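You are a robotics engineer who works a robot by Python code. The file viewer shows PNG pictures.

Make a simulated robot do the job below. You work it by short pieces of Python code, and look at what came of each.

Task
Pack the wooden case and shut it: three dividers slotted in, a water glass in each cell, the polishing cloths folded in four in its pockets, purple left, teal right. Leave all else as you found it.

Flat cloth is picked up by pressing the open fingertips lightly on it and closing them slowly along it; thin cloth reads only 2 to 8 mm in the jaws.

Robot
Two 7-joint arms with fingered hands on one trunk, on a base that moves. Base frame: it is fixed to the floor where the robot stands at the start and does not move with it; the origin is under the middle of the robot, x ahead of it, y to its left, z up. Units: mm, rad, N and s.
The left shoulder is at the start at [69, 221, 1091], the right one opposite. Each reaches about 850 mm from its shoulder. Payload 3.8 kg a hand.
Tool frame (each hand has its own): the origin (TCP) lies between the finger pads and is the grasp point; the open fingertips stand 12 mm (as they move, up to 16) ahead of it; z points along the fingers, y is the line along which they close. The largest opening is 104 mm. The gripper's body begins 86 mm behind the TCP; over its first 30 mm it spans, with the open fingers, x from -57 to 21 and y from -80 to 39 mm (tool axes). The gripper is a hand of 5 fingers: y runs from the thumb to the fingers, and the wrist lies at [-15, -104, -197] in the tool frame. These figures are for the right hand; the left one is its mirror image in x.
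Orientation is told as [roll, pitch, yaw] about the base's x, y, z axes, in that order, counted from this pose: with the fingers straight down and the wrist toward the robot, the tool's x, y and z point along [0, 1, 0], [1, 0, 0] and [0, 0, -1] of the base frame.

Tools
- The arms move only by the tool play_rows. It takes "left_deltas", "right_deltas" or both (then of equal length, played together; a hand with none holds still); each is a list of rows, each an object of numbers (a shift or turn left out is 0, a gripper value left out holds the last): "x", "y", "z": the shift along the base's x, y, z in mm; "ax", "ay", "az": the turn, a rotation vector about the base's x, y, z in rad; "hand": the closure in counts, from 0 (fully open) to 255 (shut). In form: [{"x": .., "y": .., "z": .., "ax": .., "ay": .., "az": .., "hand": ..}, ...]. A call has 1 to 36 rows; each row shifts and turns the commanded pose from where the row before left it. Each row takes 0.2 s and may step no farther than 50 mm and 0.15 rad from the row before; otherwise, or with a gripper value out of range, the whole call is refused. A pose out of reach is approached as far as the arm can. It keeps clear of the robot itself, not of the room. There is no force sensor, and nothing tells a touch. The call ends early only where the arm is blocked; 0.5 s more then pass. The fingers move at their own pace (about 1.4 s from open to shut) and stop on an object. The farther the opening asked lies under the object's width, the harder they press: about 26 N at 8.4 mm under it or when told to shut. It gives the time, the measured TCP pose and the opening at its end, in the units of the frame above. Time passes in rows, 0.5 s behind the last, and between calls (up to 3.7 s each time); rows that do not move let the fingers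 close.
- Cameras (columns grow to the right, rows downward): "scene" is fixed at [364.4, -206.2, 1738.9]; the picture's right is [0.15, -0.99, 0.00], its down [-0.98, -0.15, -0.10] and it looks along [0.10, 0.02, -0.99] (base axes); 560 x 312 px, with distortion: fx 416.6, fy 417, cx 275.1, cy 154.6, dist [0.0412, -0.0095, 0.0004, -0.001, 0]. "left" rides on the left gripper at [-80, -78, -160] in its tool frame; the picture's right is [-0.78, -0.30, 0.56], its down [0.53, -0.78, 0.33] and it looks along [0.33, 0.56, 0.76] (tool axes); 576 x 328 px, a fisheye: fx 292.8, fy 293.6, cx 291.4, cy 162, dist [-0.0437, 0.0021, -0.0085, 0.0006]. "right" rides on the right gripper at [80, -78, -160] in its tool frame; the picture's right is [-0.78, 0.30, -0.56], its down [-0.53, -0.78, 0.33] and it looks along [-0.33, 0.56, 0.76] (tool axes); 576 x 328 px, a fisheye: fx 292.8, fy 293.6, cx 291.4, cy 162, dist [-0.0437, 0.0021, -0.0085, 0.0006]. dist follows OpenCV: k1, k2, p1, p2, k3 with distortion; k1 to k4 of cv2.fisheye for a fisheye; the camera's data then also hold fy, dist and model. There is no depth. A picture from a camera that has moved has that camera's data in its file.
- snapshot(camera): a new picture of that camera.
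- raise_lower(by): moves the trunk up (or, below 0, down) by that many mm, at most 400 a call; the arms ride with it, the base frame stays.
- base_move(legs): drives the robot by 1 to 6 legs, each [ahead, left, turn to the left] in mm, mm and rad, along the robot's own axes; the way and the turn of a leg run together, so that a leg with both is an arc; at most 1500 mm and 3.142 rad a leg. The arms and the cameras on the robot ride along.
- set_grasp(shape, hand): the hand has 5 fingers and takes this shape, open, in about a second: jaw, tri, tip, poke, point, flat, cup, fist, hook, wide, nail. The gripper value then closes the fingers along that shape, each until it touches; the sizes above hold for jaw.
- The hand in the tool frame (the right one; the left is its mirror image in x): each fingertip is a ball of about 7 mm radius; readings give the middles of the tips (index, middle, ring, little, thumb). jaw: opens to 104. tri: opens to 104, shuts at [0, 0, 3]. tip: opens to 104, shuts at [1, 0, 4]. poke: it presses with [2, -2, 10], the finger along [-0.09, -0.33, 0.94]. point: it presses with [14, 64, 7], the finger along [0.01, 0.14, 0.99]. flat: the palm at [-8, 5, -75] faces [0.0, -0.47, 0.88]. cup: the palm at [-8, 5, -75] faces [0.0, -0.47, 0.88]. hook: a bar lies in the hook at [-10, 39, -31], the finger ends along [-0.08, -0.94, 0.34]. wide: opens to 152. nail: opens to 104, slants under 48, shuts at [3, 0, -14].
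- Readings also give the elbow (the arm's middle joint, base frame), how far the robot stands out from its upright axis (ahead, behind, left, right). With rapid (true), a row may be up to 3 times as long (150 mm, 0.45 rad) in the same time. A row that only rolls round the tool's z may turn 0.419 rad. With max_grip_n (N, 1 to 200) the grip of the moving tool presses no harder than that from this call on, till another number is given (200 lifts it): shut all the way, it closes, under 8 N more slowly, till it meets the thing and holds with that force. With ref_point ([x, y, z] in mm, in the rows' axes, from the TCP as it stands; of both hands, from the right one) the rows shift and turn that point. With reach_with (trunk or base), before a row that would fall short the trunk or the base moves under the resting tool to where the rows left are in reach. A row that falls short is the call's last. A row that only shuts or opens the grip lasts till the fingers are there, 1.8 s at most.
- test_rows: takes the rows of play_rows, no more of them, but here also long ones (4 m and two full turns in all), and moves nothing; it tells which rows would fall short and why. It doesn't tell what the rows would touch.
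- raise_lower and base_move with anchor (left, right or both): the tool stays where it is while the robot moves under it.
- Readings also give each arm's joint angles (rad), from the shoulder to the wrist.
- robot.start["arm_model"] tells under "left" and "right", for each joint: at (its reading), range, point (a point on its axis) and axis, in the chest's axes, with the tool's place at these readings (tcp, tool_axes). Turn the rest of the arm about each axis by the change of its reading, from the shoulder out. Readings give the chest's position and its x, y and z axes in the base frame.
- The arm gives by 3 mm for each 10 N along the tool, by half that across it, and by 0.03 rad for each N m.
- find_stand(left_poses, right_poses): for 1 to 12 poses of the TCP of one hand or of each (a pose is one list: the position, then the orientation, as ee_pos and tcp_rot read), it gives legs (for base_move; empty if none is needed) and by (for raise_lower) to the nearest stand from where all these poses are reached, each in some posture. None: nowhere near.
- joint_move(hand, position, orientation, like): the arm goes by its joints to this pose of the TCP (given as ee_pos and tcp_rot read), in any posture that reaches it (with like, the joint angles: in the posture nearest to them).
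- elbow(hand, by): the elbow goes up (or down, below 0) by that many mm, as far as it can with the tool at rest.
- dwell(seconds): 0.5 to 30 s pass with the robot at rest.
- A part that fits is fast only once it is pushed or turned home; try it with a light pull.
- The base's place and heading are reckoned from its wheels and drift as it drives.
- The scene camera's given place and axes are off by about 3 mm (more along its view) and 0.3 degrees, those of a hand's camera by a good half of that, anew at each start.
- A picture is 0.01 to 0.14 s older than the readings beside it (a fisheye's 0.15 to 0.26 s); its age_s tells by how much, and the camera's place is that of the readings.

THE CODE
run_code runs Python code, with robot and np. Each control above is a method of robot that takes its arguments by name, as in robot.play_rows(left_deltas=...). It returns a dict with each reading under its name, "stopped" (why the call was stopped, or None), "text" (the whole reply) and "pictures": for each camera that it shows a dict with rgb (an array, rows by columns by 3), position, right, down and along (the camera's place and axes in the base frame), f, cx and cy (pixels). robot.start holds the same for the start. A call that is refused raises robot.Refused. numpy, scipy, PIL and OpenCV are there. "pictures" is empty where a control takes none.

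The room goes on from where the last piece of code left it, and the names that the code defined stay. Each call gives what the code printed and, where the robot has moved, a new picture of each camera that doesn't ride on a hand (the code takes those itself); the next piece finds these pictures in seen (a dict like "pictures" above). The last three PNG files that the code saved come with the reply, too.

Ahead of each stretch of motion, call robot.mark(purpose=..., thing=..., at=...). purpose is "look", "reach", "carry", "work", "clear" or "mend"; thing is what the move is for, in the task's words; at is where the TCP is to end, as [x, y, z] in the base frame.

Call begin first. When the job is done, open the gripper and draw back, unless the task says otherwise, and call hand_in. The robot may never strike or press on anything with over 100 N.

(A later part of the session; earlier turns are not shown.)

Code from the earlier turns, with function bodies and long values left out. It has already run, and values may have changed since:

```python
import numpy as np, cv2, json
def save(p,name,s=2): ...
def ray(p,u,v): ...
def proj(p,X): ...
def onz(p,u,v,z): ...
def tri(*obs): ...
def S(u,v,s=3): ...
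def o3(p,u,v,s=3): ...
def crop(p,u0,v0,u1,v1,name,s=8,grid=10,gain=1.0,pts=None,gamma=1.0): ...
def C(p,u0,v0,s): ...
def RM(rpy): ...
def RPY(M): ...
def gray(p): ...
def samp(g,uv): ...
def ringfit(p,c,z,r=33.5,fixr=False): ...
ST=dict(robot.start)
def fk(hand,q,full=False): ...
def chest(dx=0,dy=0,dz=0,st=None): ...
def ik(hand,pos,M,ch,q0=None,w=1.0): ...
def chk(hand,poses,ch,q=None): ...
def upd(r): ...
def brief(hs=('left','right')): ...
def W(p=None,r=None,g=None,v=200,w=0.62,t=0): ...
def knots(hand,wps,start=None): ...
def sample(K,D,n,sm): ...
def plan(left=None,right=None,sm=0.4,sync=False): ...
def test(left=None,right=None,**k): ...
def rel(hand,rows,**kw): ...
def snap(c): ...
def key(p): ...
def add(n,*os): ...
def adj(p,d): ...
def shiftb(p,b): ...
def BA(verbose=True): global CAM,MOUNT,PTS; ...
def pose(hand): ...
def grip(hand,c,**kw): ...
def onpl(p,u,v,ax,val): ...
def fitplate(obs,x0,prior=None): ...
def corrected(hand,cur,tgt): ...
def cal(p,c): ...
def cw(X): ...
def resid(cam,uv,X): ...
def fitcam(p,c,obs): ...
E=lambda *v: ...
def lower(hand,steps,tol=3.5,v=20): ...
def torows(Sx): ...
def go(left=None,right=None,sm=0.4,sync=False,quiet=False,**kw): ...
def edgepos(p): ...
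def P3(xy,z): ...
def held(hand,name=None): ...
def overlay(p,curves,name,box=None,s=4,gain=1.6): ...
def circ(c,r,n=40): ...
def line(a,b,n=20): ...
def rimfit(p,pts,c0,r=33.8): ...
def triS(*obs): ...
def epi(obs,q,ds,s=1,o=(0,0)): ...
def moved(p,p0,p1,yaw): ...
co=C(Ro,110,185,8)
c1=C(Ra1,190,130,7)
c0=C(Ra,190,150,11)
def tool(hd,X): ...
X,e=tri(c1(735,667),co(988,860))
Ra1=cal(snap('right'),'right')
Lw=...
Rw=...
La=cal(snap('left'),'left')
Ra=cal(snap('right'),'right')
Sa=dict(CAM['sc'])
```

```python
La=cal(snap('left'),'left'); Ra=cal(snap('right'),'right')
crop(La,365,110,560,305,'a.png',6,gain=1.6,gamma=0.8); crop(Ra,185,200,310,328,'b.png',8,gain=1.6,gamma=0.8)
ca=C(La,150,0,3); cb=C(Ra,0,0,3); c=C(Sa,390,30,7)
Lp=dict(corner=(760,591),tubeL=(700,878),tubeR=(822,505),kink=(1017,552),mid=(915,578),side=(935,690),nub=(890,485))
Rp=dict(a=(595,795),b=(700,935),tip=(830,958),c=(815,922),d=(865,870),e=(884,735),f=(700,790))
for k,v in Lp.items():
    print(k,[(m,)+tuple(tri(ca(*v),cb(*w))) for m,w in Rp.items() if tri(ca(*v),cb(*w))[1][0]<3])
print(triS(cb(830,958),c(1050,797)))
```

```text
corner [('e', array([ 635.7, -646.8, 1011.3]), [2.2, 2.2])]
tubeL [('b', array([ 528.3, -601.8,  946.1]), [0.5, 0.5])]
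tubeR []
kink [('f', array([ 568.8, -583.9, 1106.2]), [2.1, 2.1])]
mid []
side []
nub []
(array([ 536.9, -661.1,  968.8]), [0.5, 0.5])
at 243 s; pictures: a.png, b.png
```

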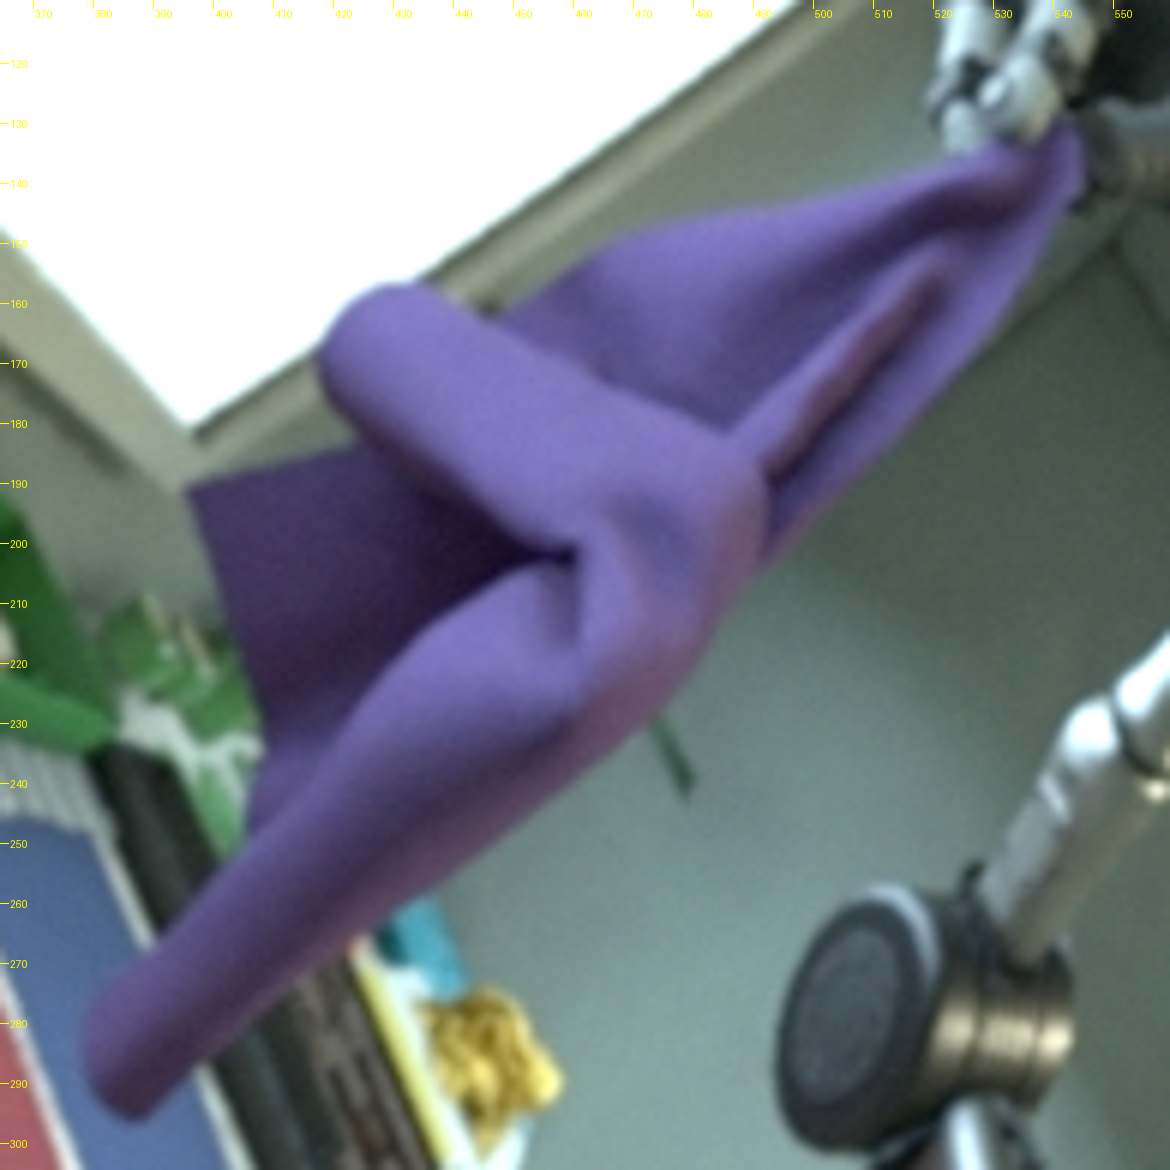

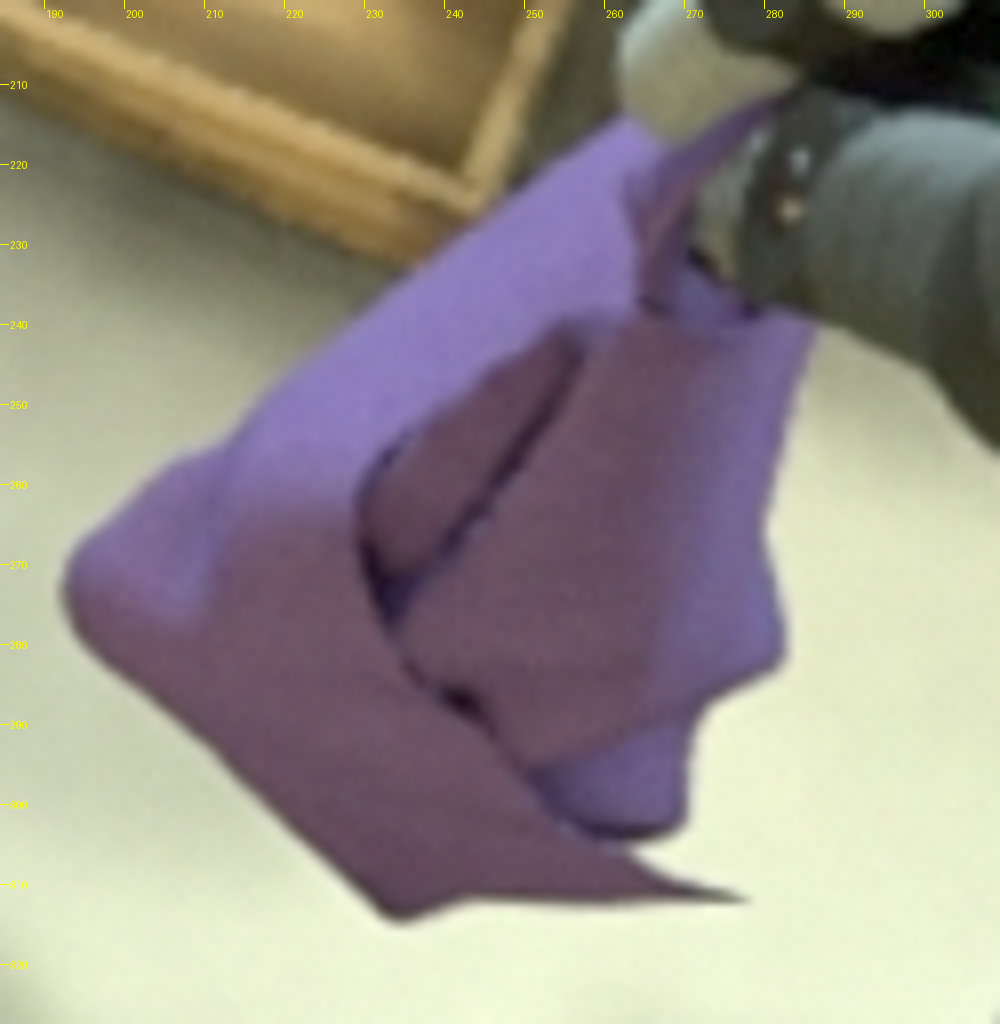

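```python
La_old=La; pR0=np.array(ST['right_ee_pos'])
Rw=[W([585,-590,1200],[0.3,0,1.7]),W(t=1.0)]
test(right=Rw)
robot.mark(purpose='mend',thing='purple cloth',at=[585,-590,1200])
go(right=Rw)
La=cal(snap('left'),'left'); Ra=cal(snap('right'),'right'); Sa=dict(CAM['sc']); Sa['rgb']=snap('scene')['rgb']
crop(La,345,110,570,325,'a.png',5,gain=1.6,gamma=0.8); crop(Ra,165,170,340,328,'b.png',6,gain=1.6,gamma=0.8); crop(Sa,390,30,560,175,'s.png',7,gain=1.6,gamma=0.8)
```

```text
every row is in reach
right fingertips at the last pose, as now bent (base frame): [[574.0, -591.0, 1199.0], [592.0, -588.0, 1194.0], [628.0, -589.0, 1255.0], [641.0, -588.0, 1256.0], [585.0, -596.0, 1197.0]]
right [585.3, -591.1, 1200.6] [0.298, 0.0, 1.694] w 0.0 q [2.02, 0.41, -0.98, 1.06, 2.2, -2.0, -0.49] el [454.0, -816.4, 1175.7]
t 247.7 stopped None chest [148.3, -502.8, 1099.1]
at 248 s; pictures: scene, a.png, b.png, s.png
```

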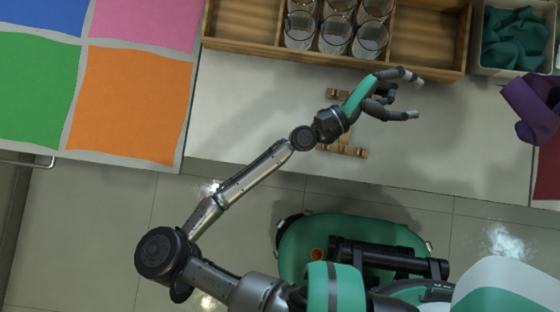

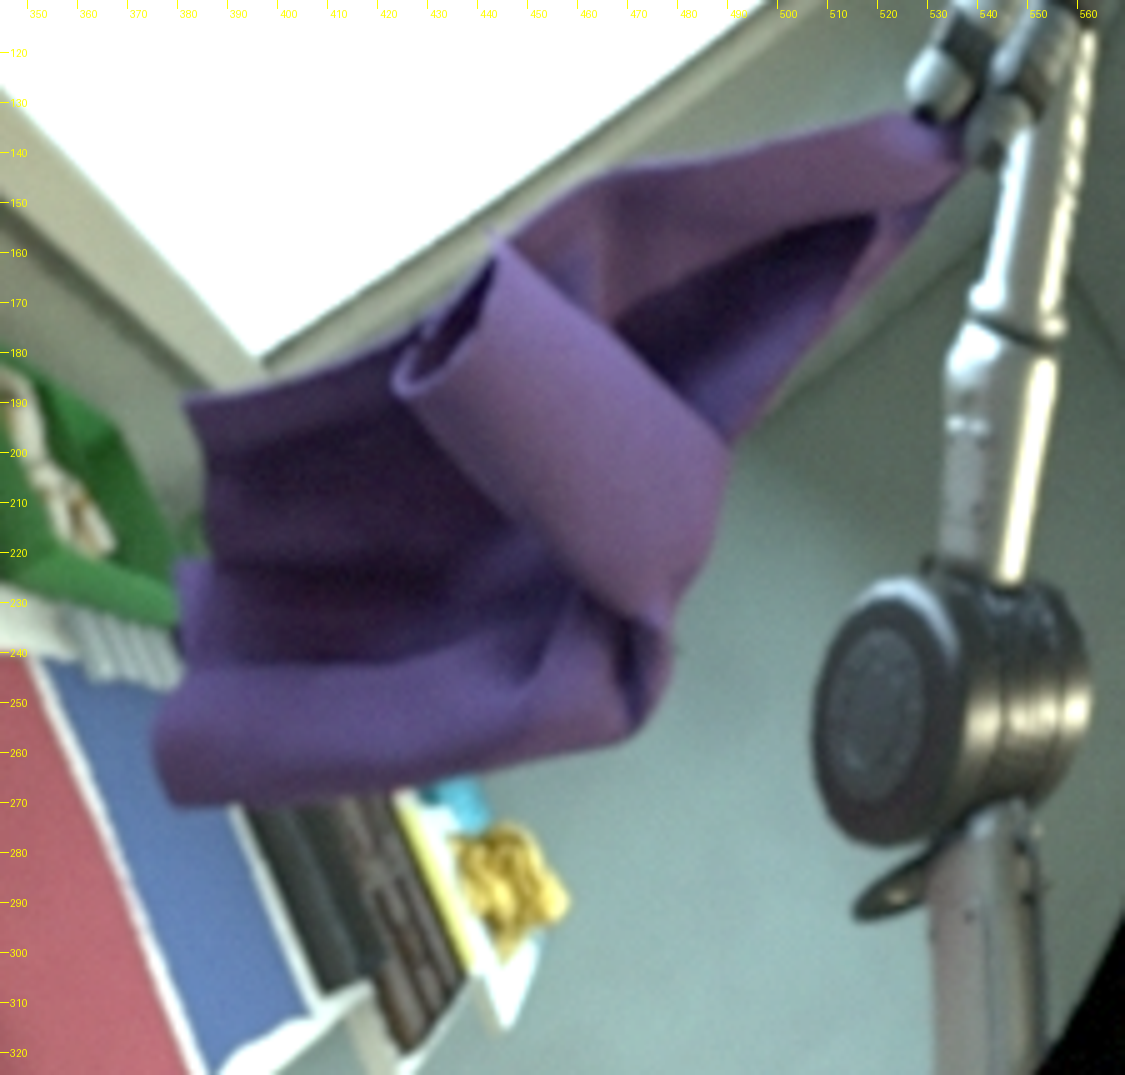

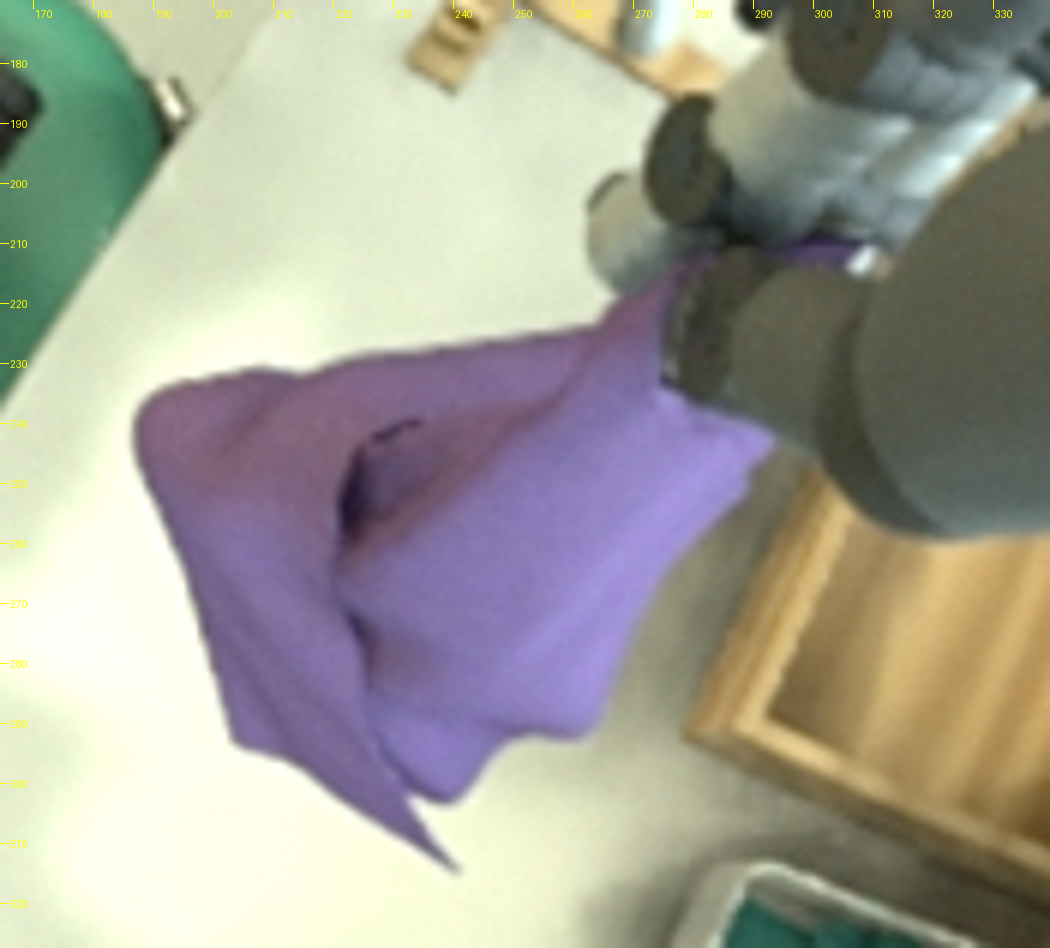

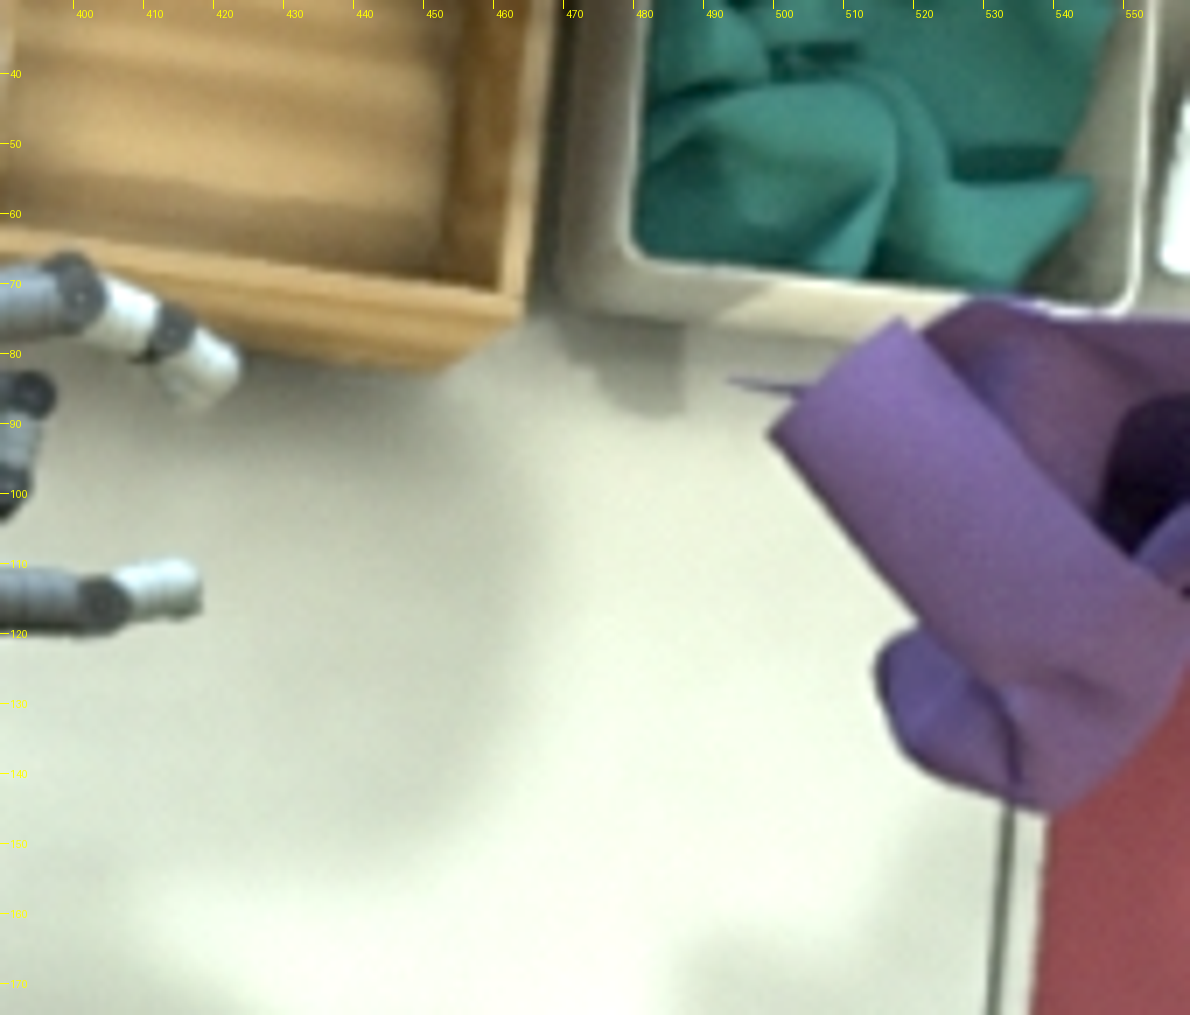

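```python
ca=C(La,345,110,5); c=C(Sa,390,30,7); cb=C(Ra,165,170,6)
print('FL',triS(ca(183,398),c(727,380)))
print('NR',triS(ca(497,236),c(900,318)),'tubeR',triS(ca(392,378),c(767,433)))
print('NL',tri(ca(178,562),cb(460,875)))
Lo=moved(La_old,pR0,np.array(ST['right_ee_pos']),1.698); co=C(Lo,365,110,6)
print('FL by turning',tri(ca(183,398),co(187,491)))
for a in [(200,440),(210,490),(212,565)]:
    print(a,[(b,)+tuple(tri(ca(*a),co(*b))) for b in [(205,555),(220,600),(240,665),(262,735),(255,800)] if tri(ca(*a),co(*b))[1][0]<3])
for a in [(270,385),(340,358),(410,325)]:
    print(a,[(b,)+tuple(tri(ca(*a),co(*b))) for b in [(230,477),(280,465),(350,448)] if tri(ca(*a),co(*b))[1][0]<4])
crop(La,360,160,450,250,'a.png',11,gain=2.2,gamma=0.7)
```

```text
FL (array([ 622.9, -552.6, 1002.7]), [0.7, 0.7])
NR (array([ 616.3, -554.9, 1076.4]), [1.4, 1.4]) tubeR (array([ 598.4, -544.4, 1042.3]), [0.3, 0.3])
NL (array([ 621.3, -653. ,  966.1]), [0.5, 0.5])
FL by turning (array([ 614.5, -533.2, 1005.3]), [0.2, 0.2])
(200, 440) [((205, 555), array([ 611.5, -550.5, 1002.4]), [0.3, 0.3]), ((220, 600), array([ 614.9, -560.2, 1000.7]), [0.1, 0.1]), ((240, 665), array([ 619.8, -574.1,  998.2]), [0.3, 0.3]), ((262, 735), array([ 625.2, -589.2,  995.6]), [0.7, 0.7])]
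(210, 490) [((205, 555), array([ 602.6, -554.2, 1001.2]), [2.5, 2.5]), ((220, 600), array([ 605.7, -563.8,  999.5]), [2.4, 2.4]), ((240, 665), array([ 610.1, -577.5,  997. ]), [2.1, 2.1]), ((262, 735), array([ 614.8, -592.3,  994.5]), [1.9, 1.9]), ((255, 800), array([ 618.1, -603.8,  989.7]), [1.0, 1.0])]
(212, 565) []
(270, 385) [((230, 477), array([ 609.1, -539. , 1018.4]), [2.6, 2.6]), ((280, 465), array([ 610.5, -541.9, 1023.8]), [3.0, 3.0])]
(340, 358) [((350, 448), array([ 609.5, -548.3, 1038.7]), [3.5, 3.5])]
(410, 325) []
at 248 s; pictures: a.png
```

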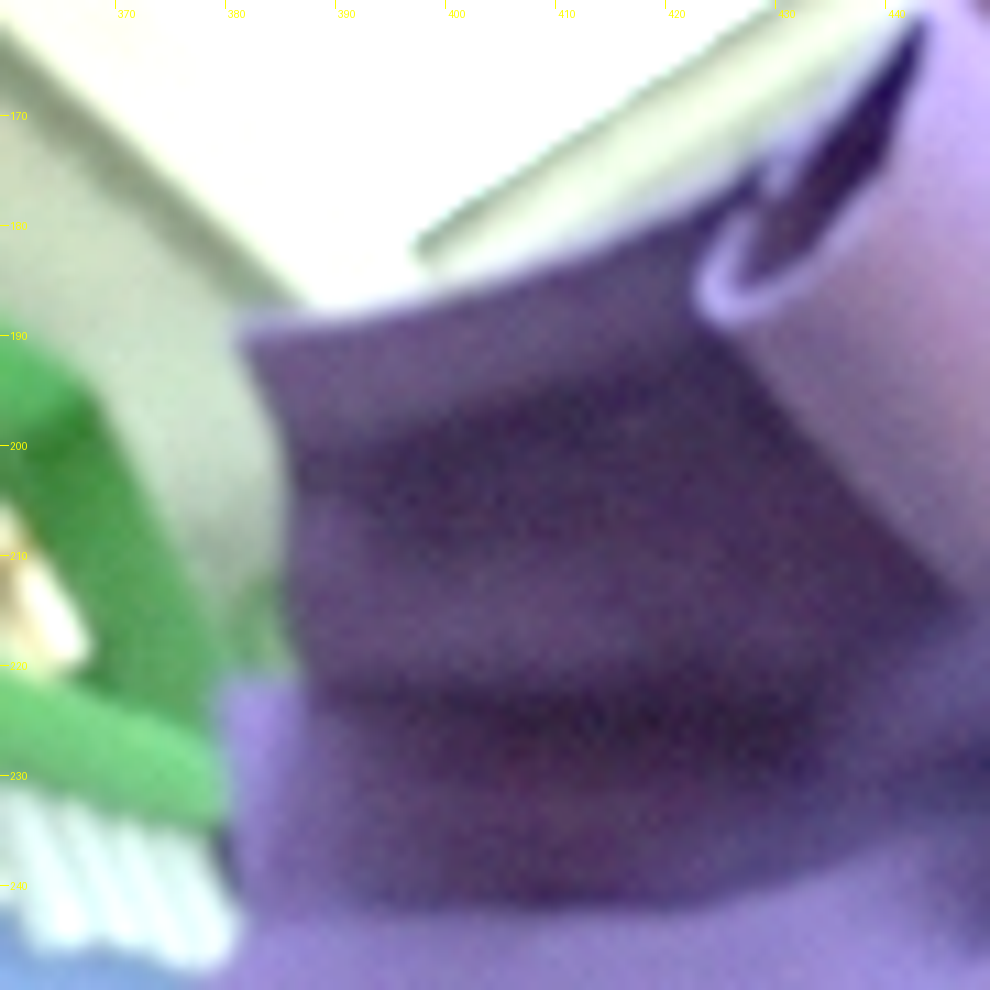

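```python
La_old=La
robot.mark(purpose='mend',thing='purple cloth',at=[620,-505,985])
go(left=[W([620,-505,985],[-1.95,0,0],175,v=110),W(t=0.4)])
La=cal(snap('left'),'left'); Sa=dict(CAM['sc']); Sa['rgb']=snap('scene')['rgb']
crop(La,240,110,440,310,'a.png',5,gain=1.8,gamma=0.7); crop(Sa,440,50,560,150,'s.png',9,gain=1.6,gamma=0.8)
print(proj(La,np.array([[623,-553,1003.],[615,-535,1005]])))
```

```text
left [619.4, -505.3, 985.4] [-1.951, 0.0, -0.001] w 32.6 q [0.36, 0.56, -0.52, 2.01, 2.44, -0.22, 0.01] el [248.5, -137.0, 842.9]
t 249.8 stopped None chest [148.3, -502.8, 1099.1]
[[327.63765501 222.00359447]
 [331.12210413 222.65344131]]
at 250 s; pictures: scene, a.png, s.png
```

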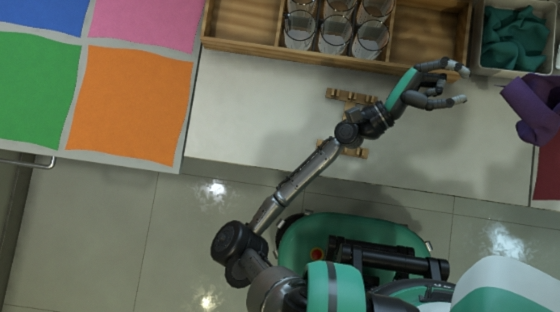

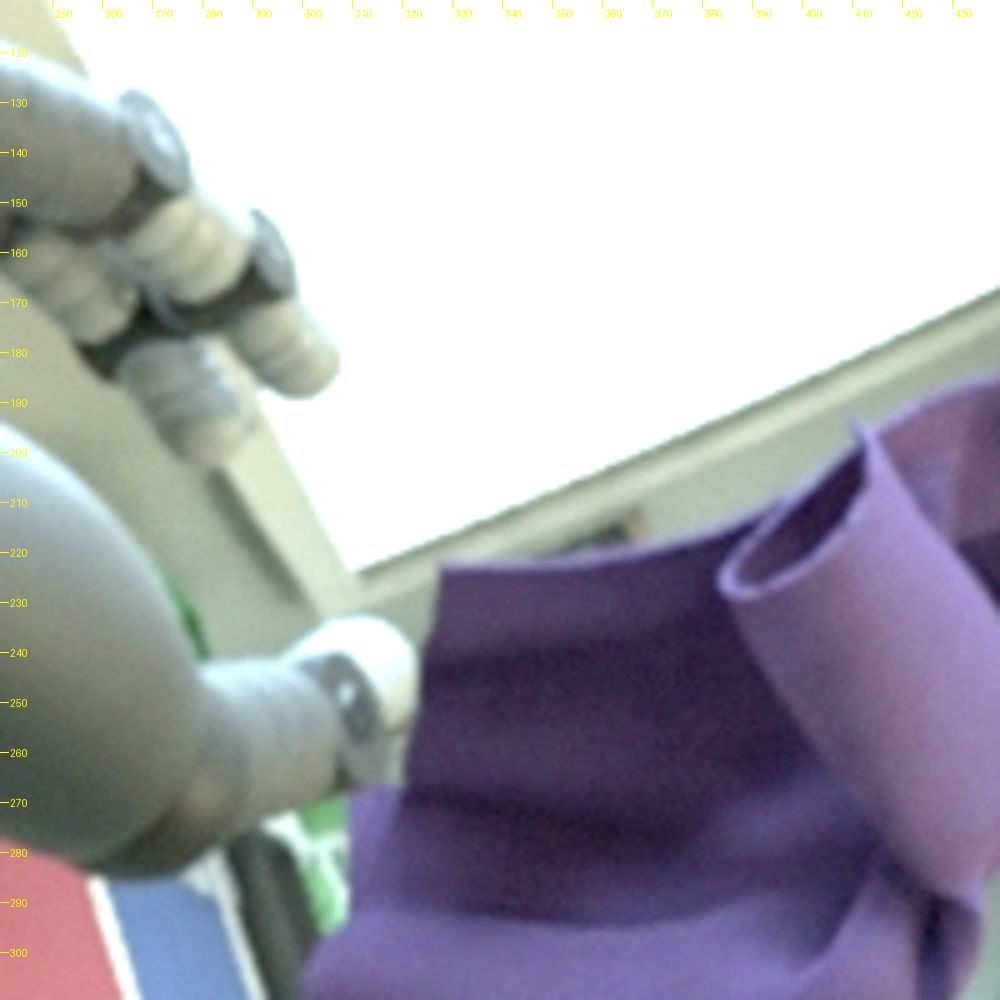

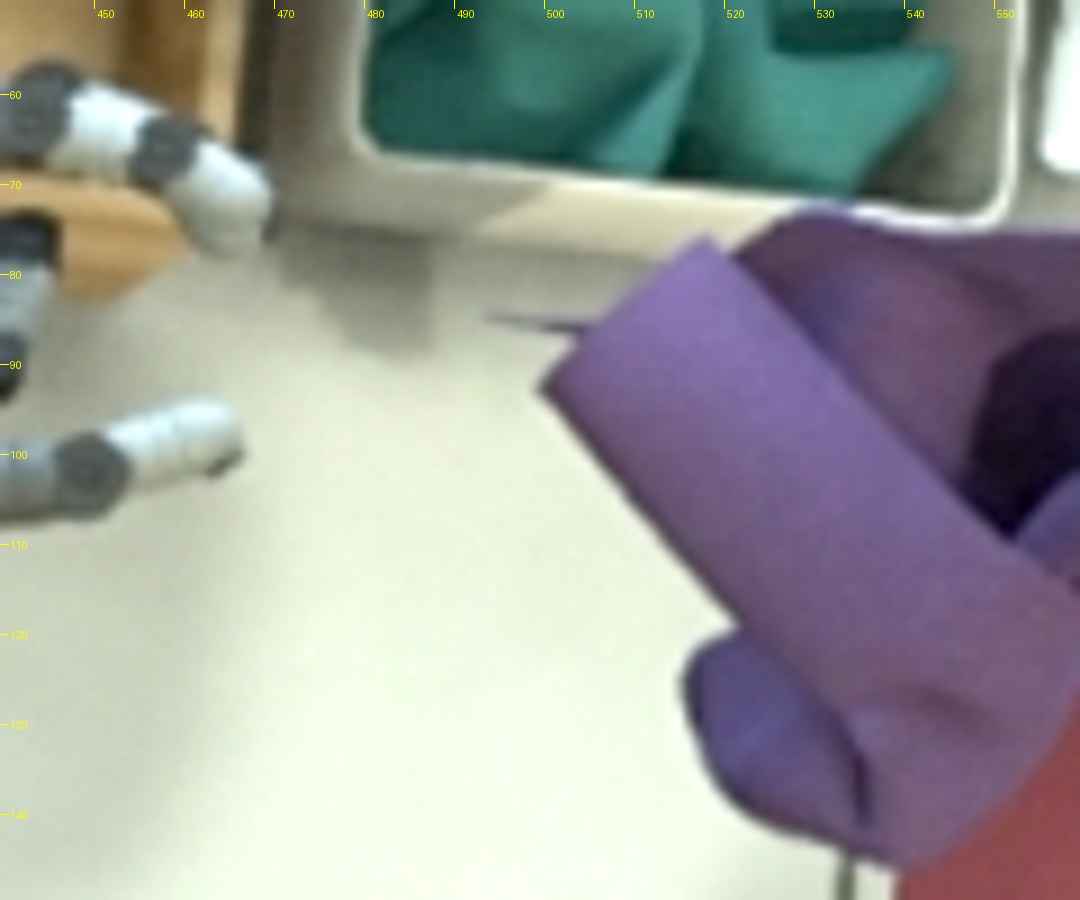

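```python
robot.mark(purpose='mend',thing='purple cloth',at=[621,-565,1014])
go(left=[W([623,-535,999],v=70),W([622,-565,1014],v=60),W(g=255,t=0.8),W(t=0.5)],max_grip_n=15,sm=0.2)
print(ST['left_fingertips'])
La=cal(snap('left'),'left'); Sa=dict(CAM['sc']); Sa['rgb']=snap('scene')['rgb']
crop(La,240,110,440,310,'a.png',5,gain=1.8,gamma=0.7); crop(Sa,440,50,560,150,'s.png',9,gain=1.6,gamma=0.8)
Lw=[W([610,-520,1040],[-1.4,0,0],v=100),W([590,-490,1075],[-0.8,0,0],v=100),W([580,-490,1100],[-0.4,0,0],v=100)]
Rw=[W([585,-625,1185],[0.3,0,1.1],v=100),W([582,-675,1140],[0.35,0,0.5],v=100),W([580,-695,1100],[0.4,0,0],v=100)]
test(left=Lw,right=Rw,sync=True)
```

```text
left [621.1, -563.3, 1013.4] [-1.951, 0.0, -0.001] w 0.0 q [0.56, 0.53, -0.74, 2.01, 2.39, -0.01, 0.08] el [301.7, -151.4, 855.5]
t 254.4 stopped None chest [148.4, -502.9, 1099.1]
[[-8.5, 0.0, 3.8], [6.2, 2.4, 3.9], [24.6, -7.1, -60.3], [36.1, -8.7, -65.0], [0.7, -8.2, 4.9]]
every row is in reach
left fingertips at the last pose, as now bent (base frame): [[582.0, -500.0, 1099.0], [579.0, -481.0, 1092.0], [574.0, -443.0, 1150.0], [574.0, -430.0, 1150.0], [574.0, -491.0, 1095.0]]
right fingertips at the last pose, as now bent (base frame): [[580.0, -684.0, 1101.0], [582.0, -700.0, 1092.0], [576.0, -743.0, 1150.0], [575.0, -756.0, 1150.0], [575.0, -694.0, 1097.0]]
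at 255 s; pictures: scene, a.png, s.png
```

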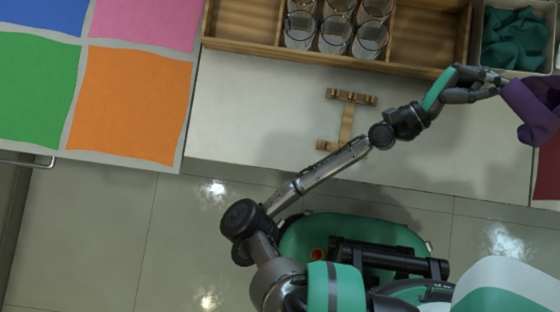

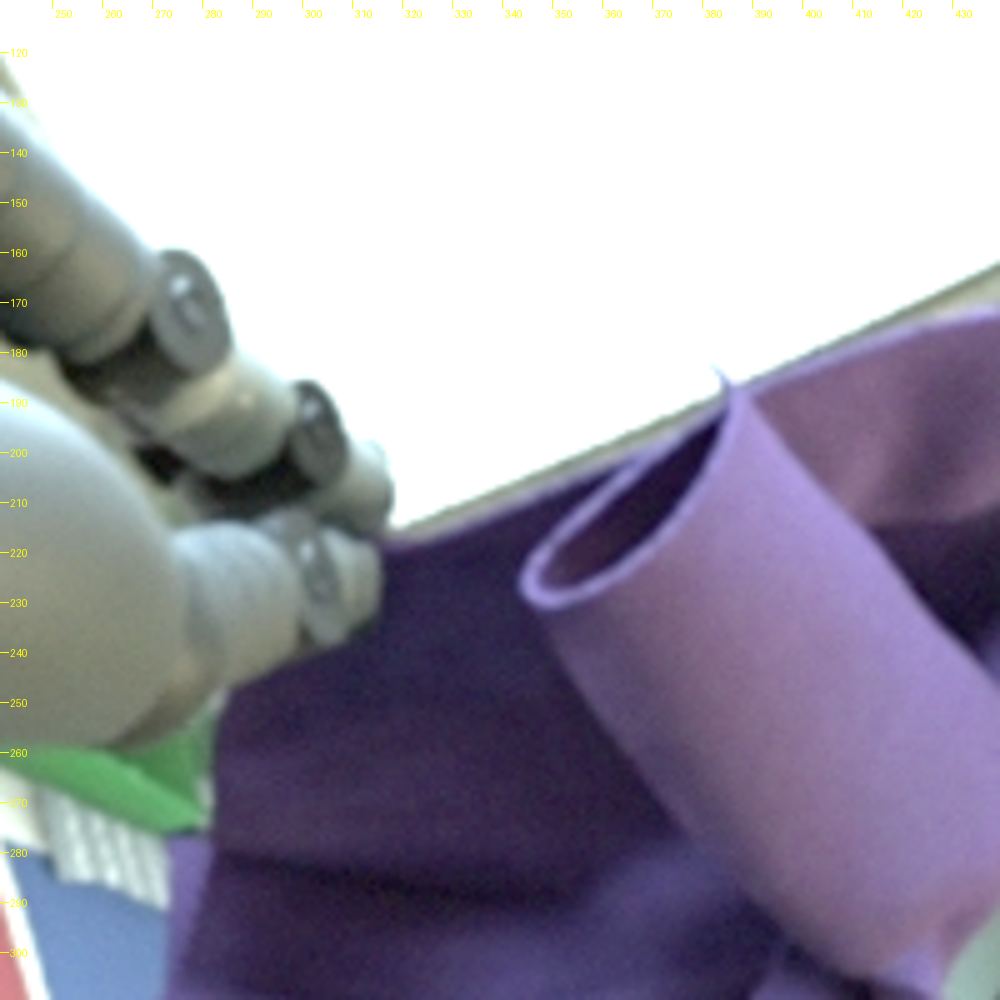

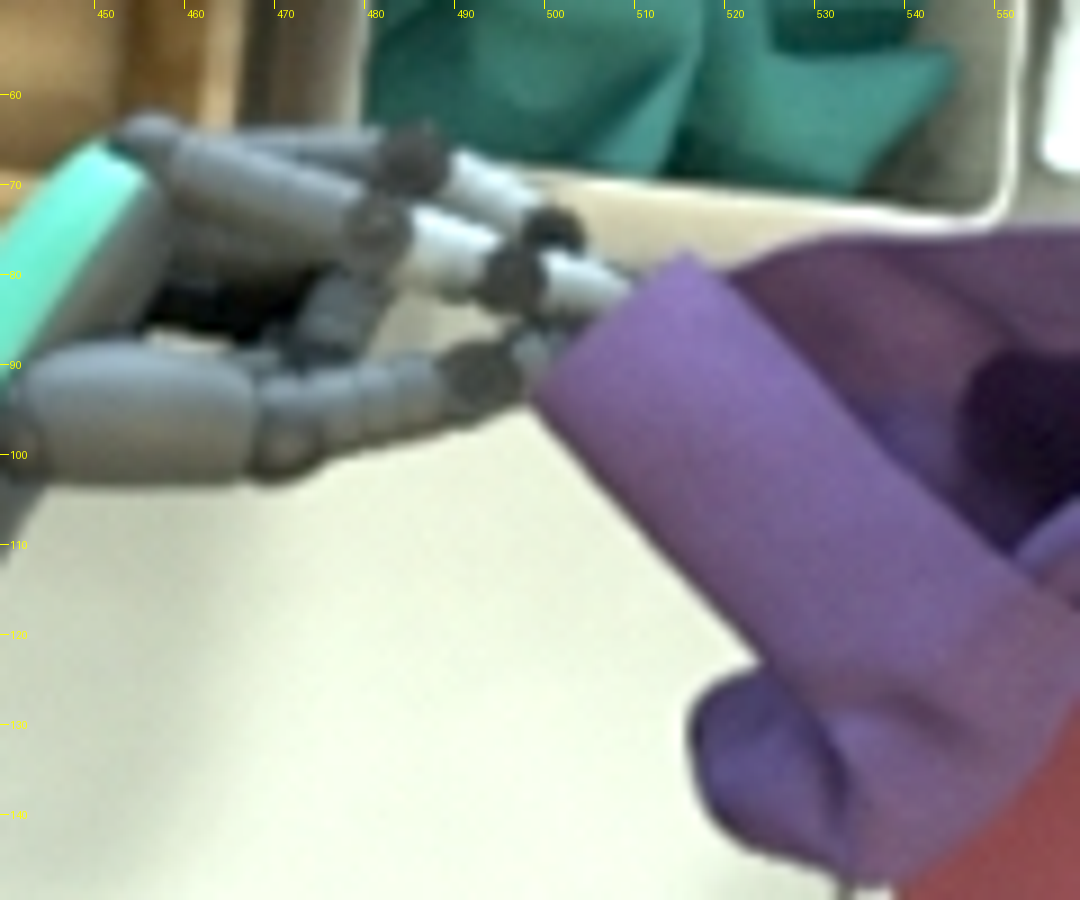

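```python
robot.mark(purpose='mend',thing='purple cloth',at=[580,-490,1100])
go(left=Lw+[W(t=0.8)],right=Rw+[W(t=0.8)],sync=True)
La=cal(snap('left'),'left'); Ra=cal(snap('right'),'right'); Sa=dict(CAM['sc']); Sa['rgb']=snap('scene')['rgb']
crop(La,200,0,576,328,'a.png',3,gain=1.8,gamma=0.8); crop(Ra,0,0,376,328,'b.png',3,gain=1.8,gamma=0.8); crop(Sa,390,40,560,185,'s.png',7,gain=1.6,gamma=0.8)
```

```text
left [578.9, -491.2, 1099.4] [-0.399, -0.003, 0.001] w 0.0 q [1.6, 0.54, -0.78, 2.1, 1.14, -1.8, 1.4] el [445.5, -150.1, 1064.2]
right [579.5, -696.7, 1099.9] [0.395, 0.003, 0.001] w 0.0 q [1.9, 1.32, -1.08, 2.15, 1.65, -1.37, 1.03] el [284.6, -1001.0, 1115.5]
t 260.5 stopped None chest [148.3, -502.9, 1098.9]
at 261 s; pictures: scene, a.png, b.png, s.png
```

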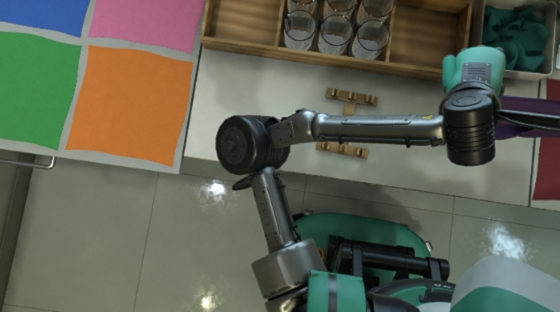

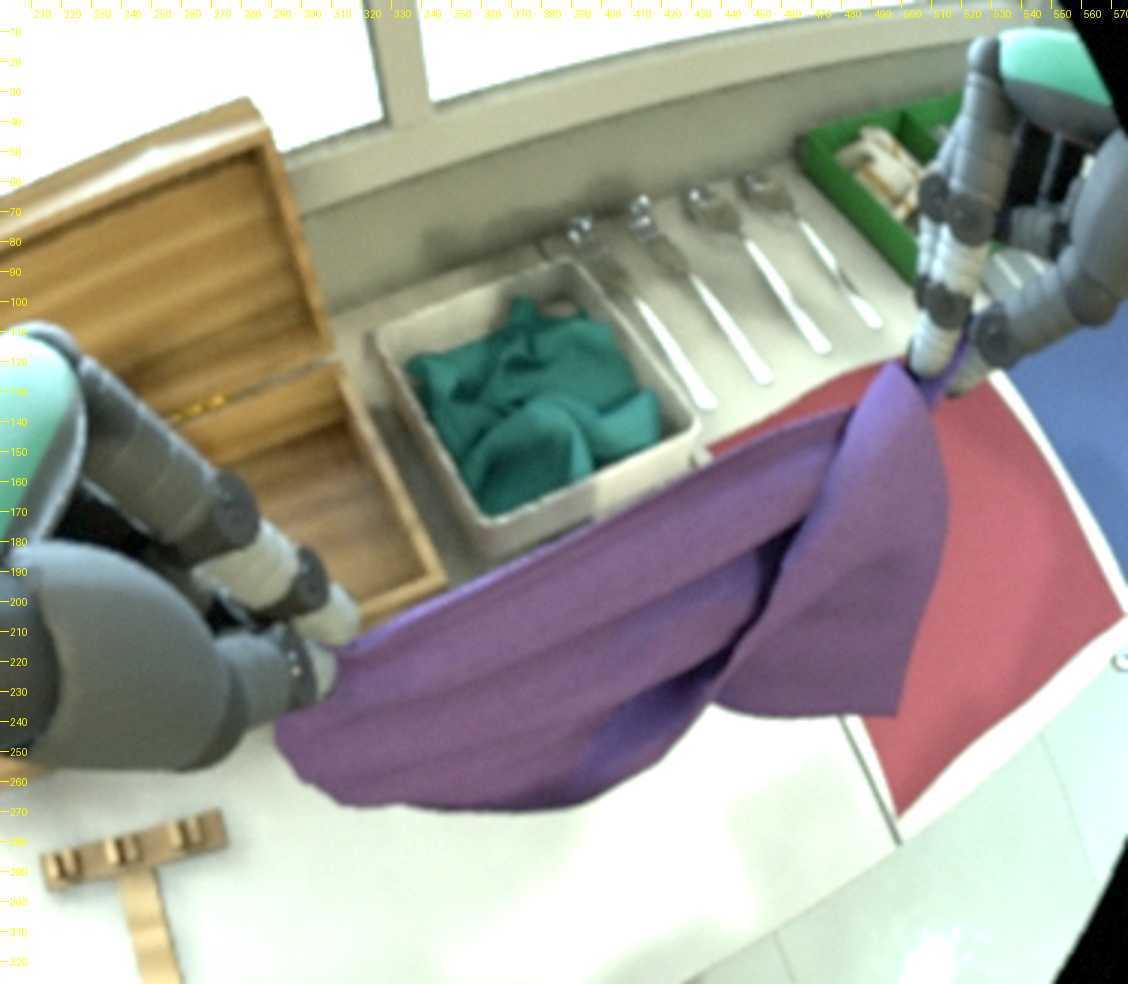

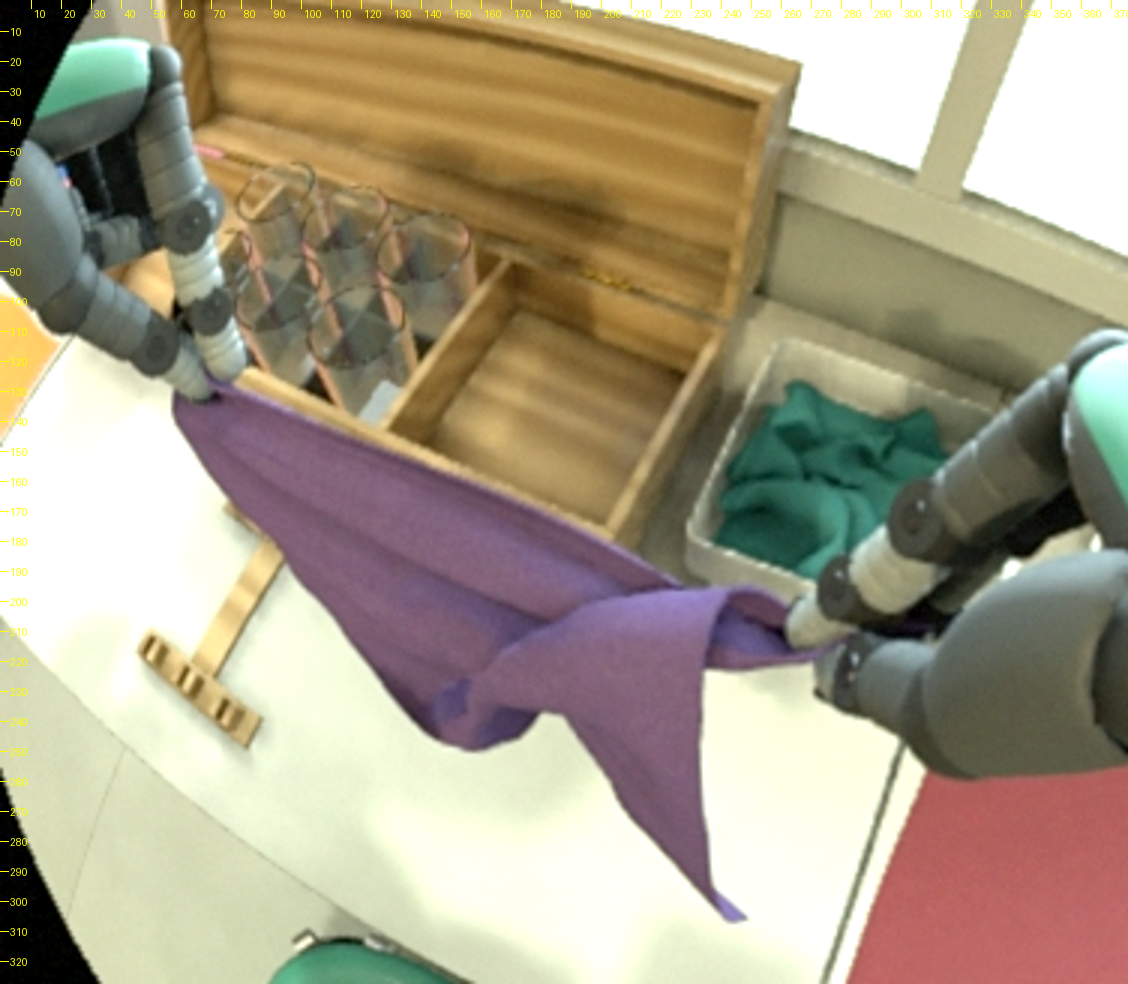

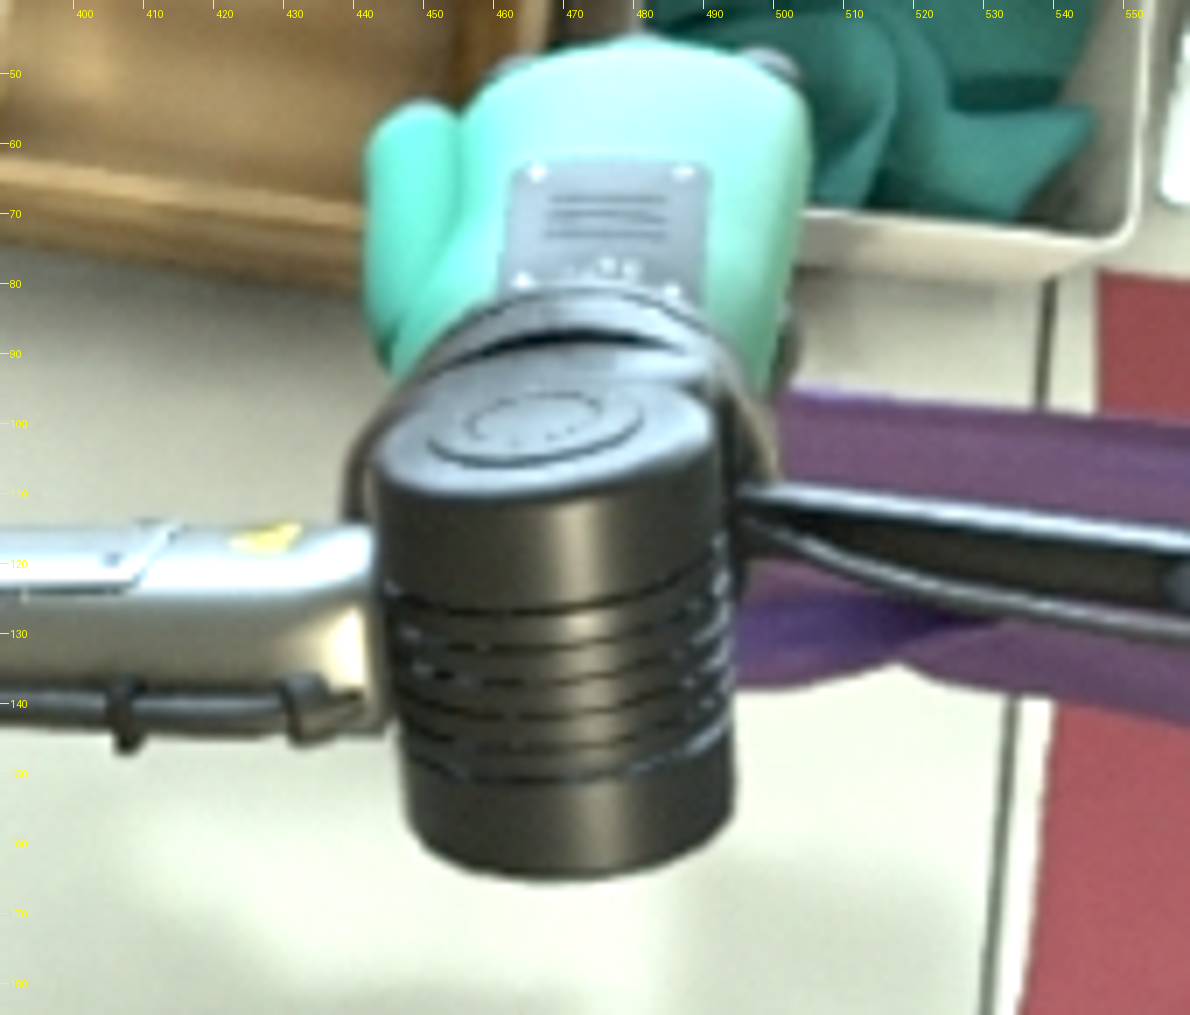

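```python
La=cal(snap('left'),'left'); Ra=cal(snap('right'),'right')
crop(La,380,95,550,280,'a.png',6,gain=1.8,gamma=0.8); crop(Ra,130,175,310,320,'b.png',7,gain=1.8,gamma=0.8)
ca=C(La,200,0,3); cb=C(Ra,0,0,3)
print('NR',tri(ca(897,715),cb(745,918)),'top',tri(ca(895,362),cb(727,590)),'notch',tri(ca(715,703),cb(545,712)))
print('bottom',tri(ca(590,802),cb(470,748)))
```

```text
NR (array([ 515.4, -699.8,  951.1]), [9.1, 9.1]) top (array([ 578.7, -664.4, 1106.1]), [0.4, 0.4]) notch (array([ 551.9, -611.8,  993.2]), [7.8, 7.8])
bottom (array([ 543.2, -571. ,  920.7]), [2.2, 2.2])
at 263 s; pictures: a.png, b.png
```

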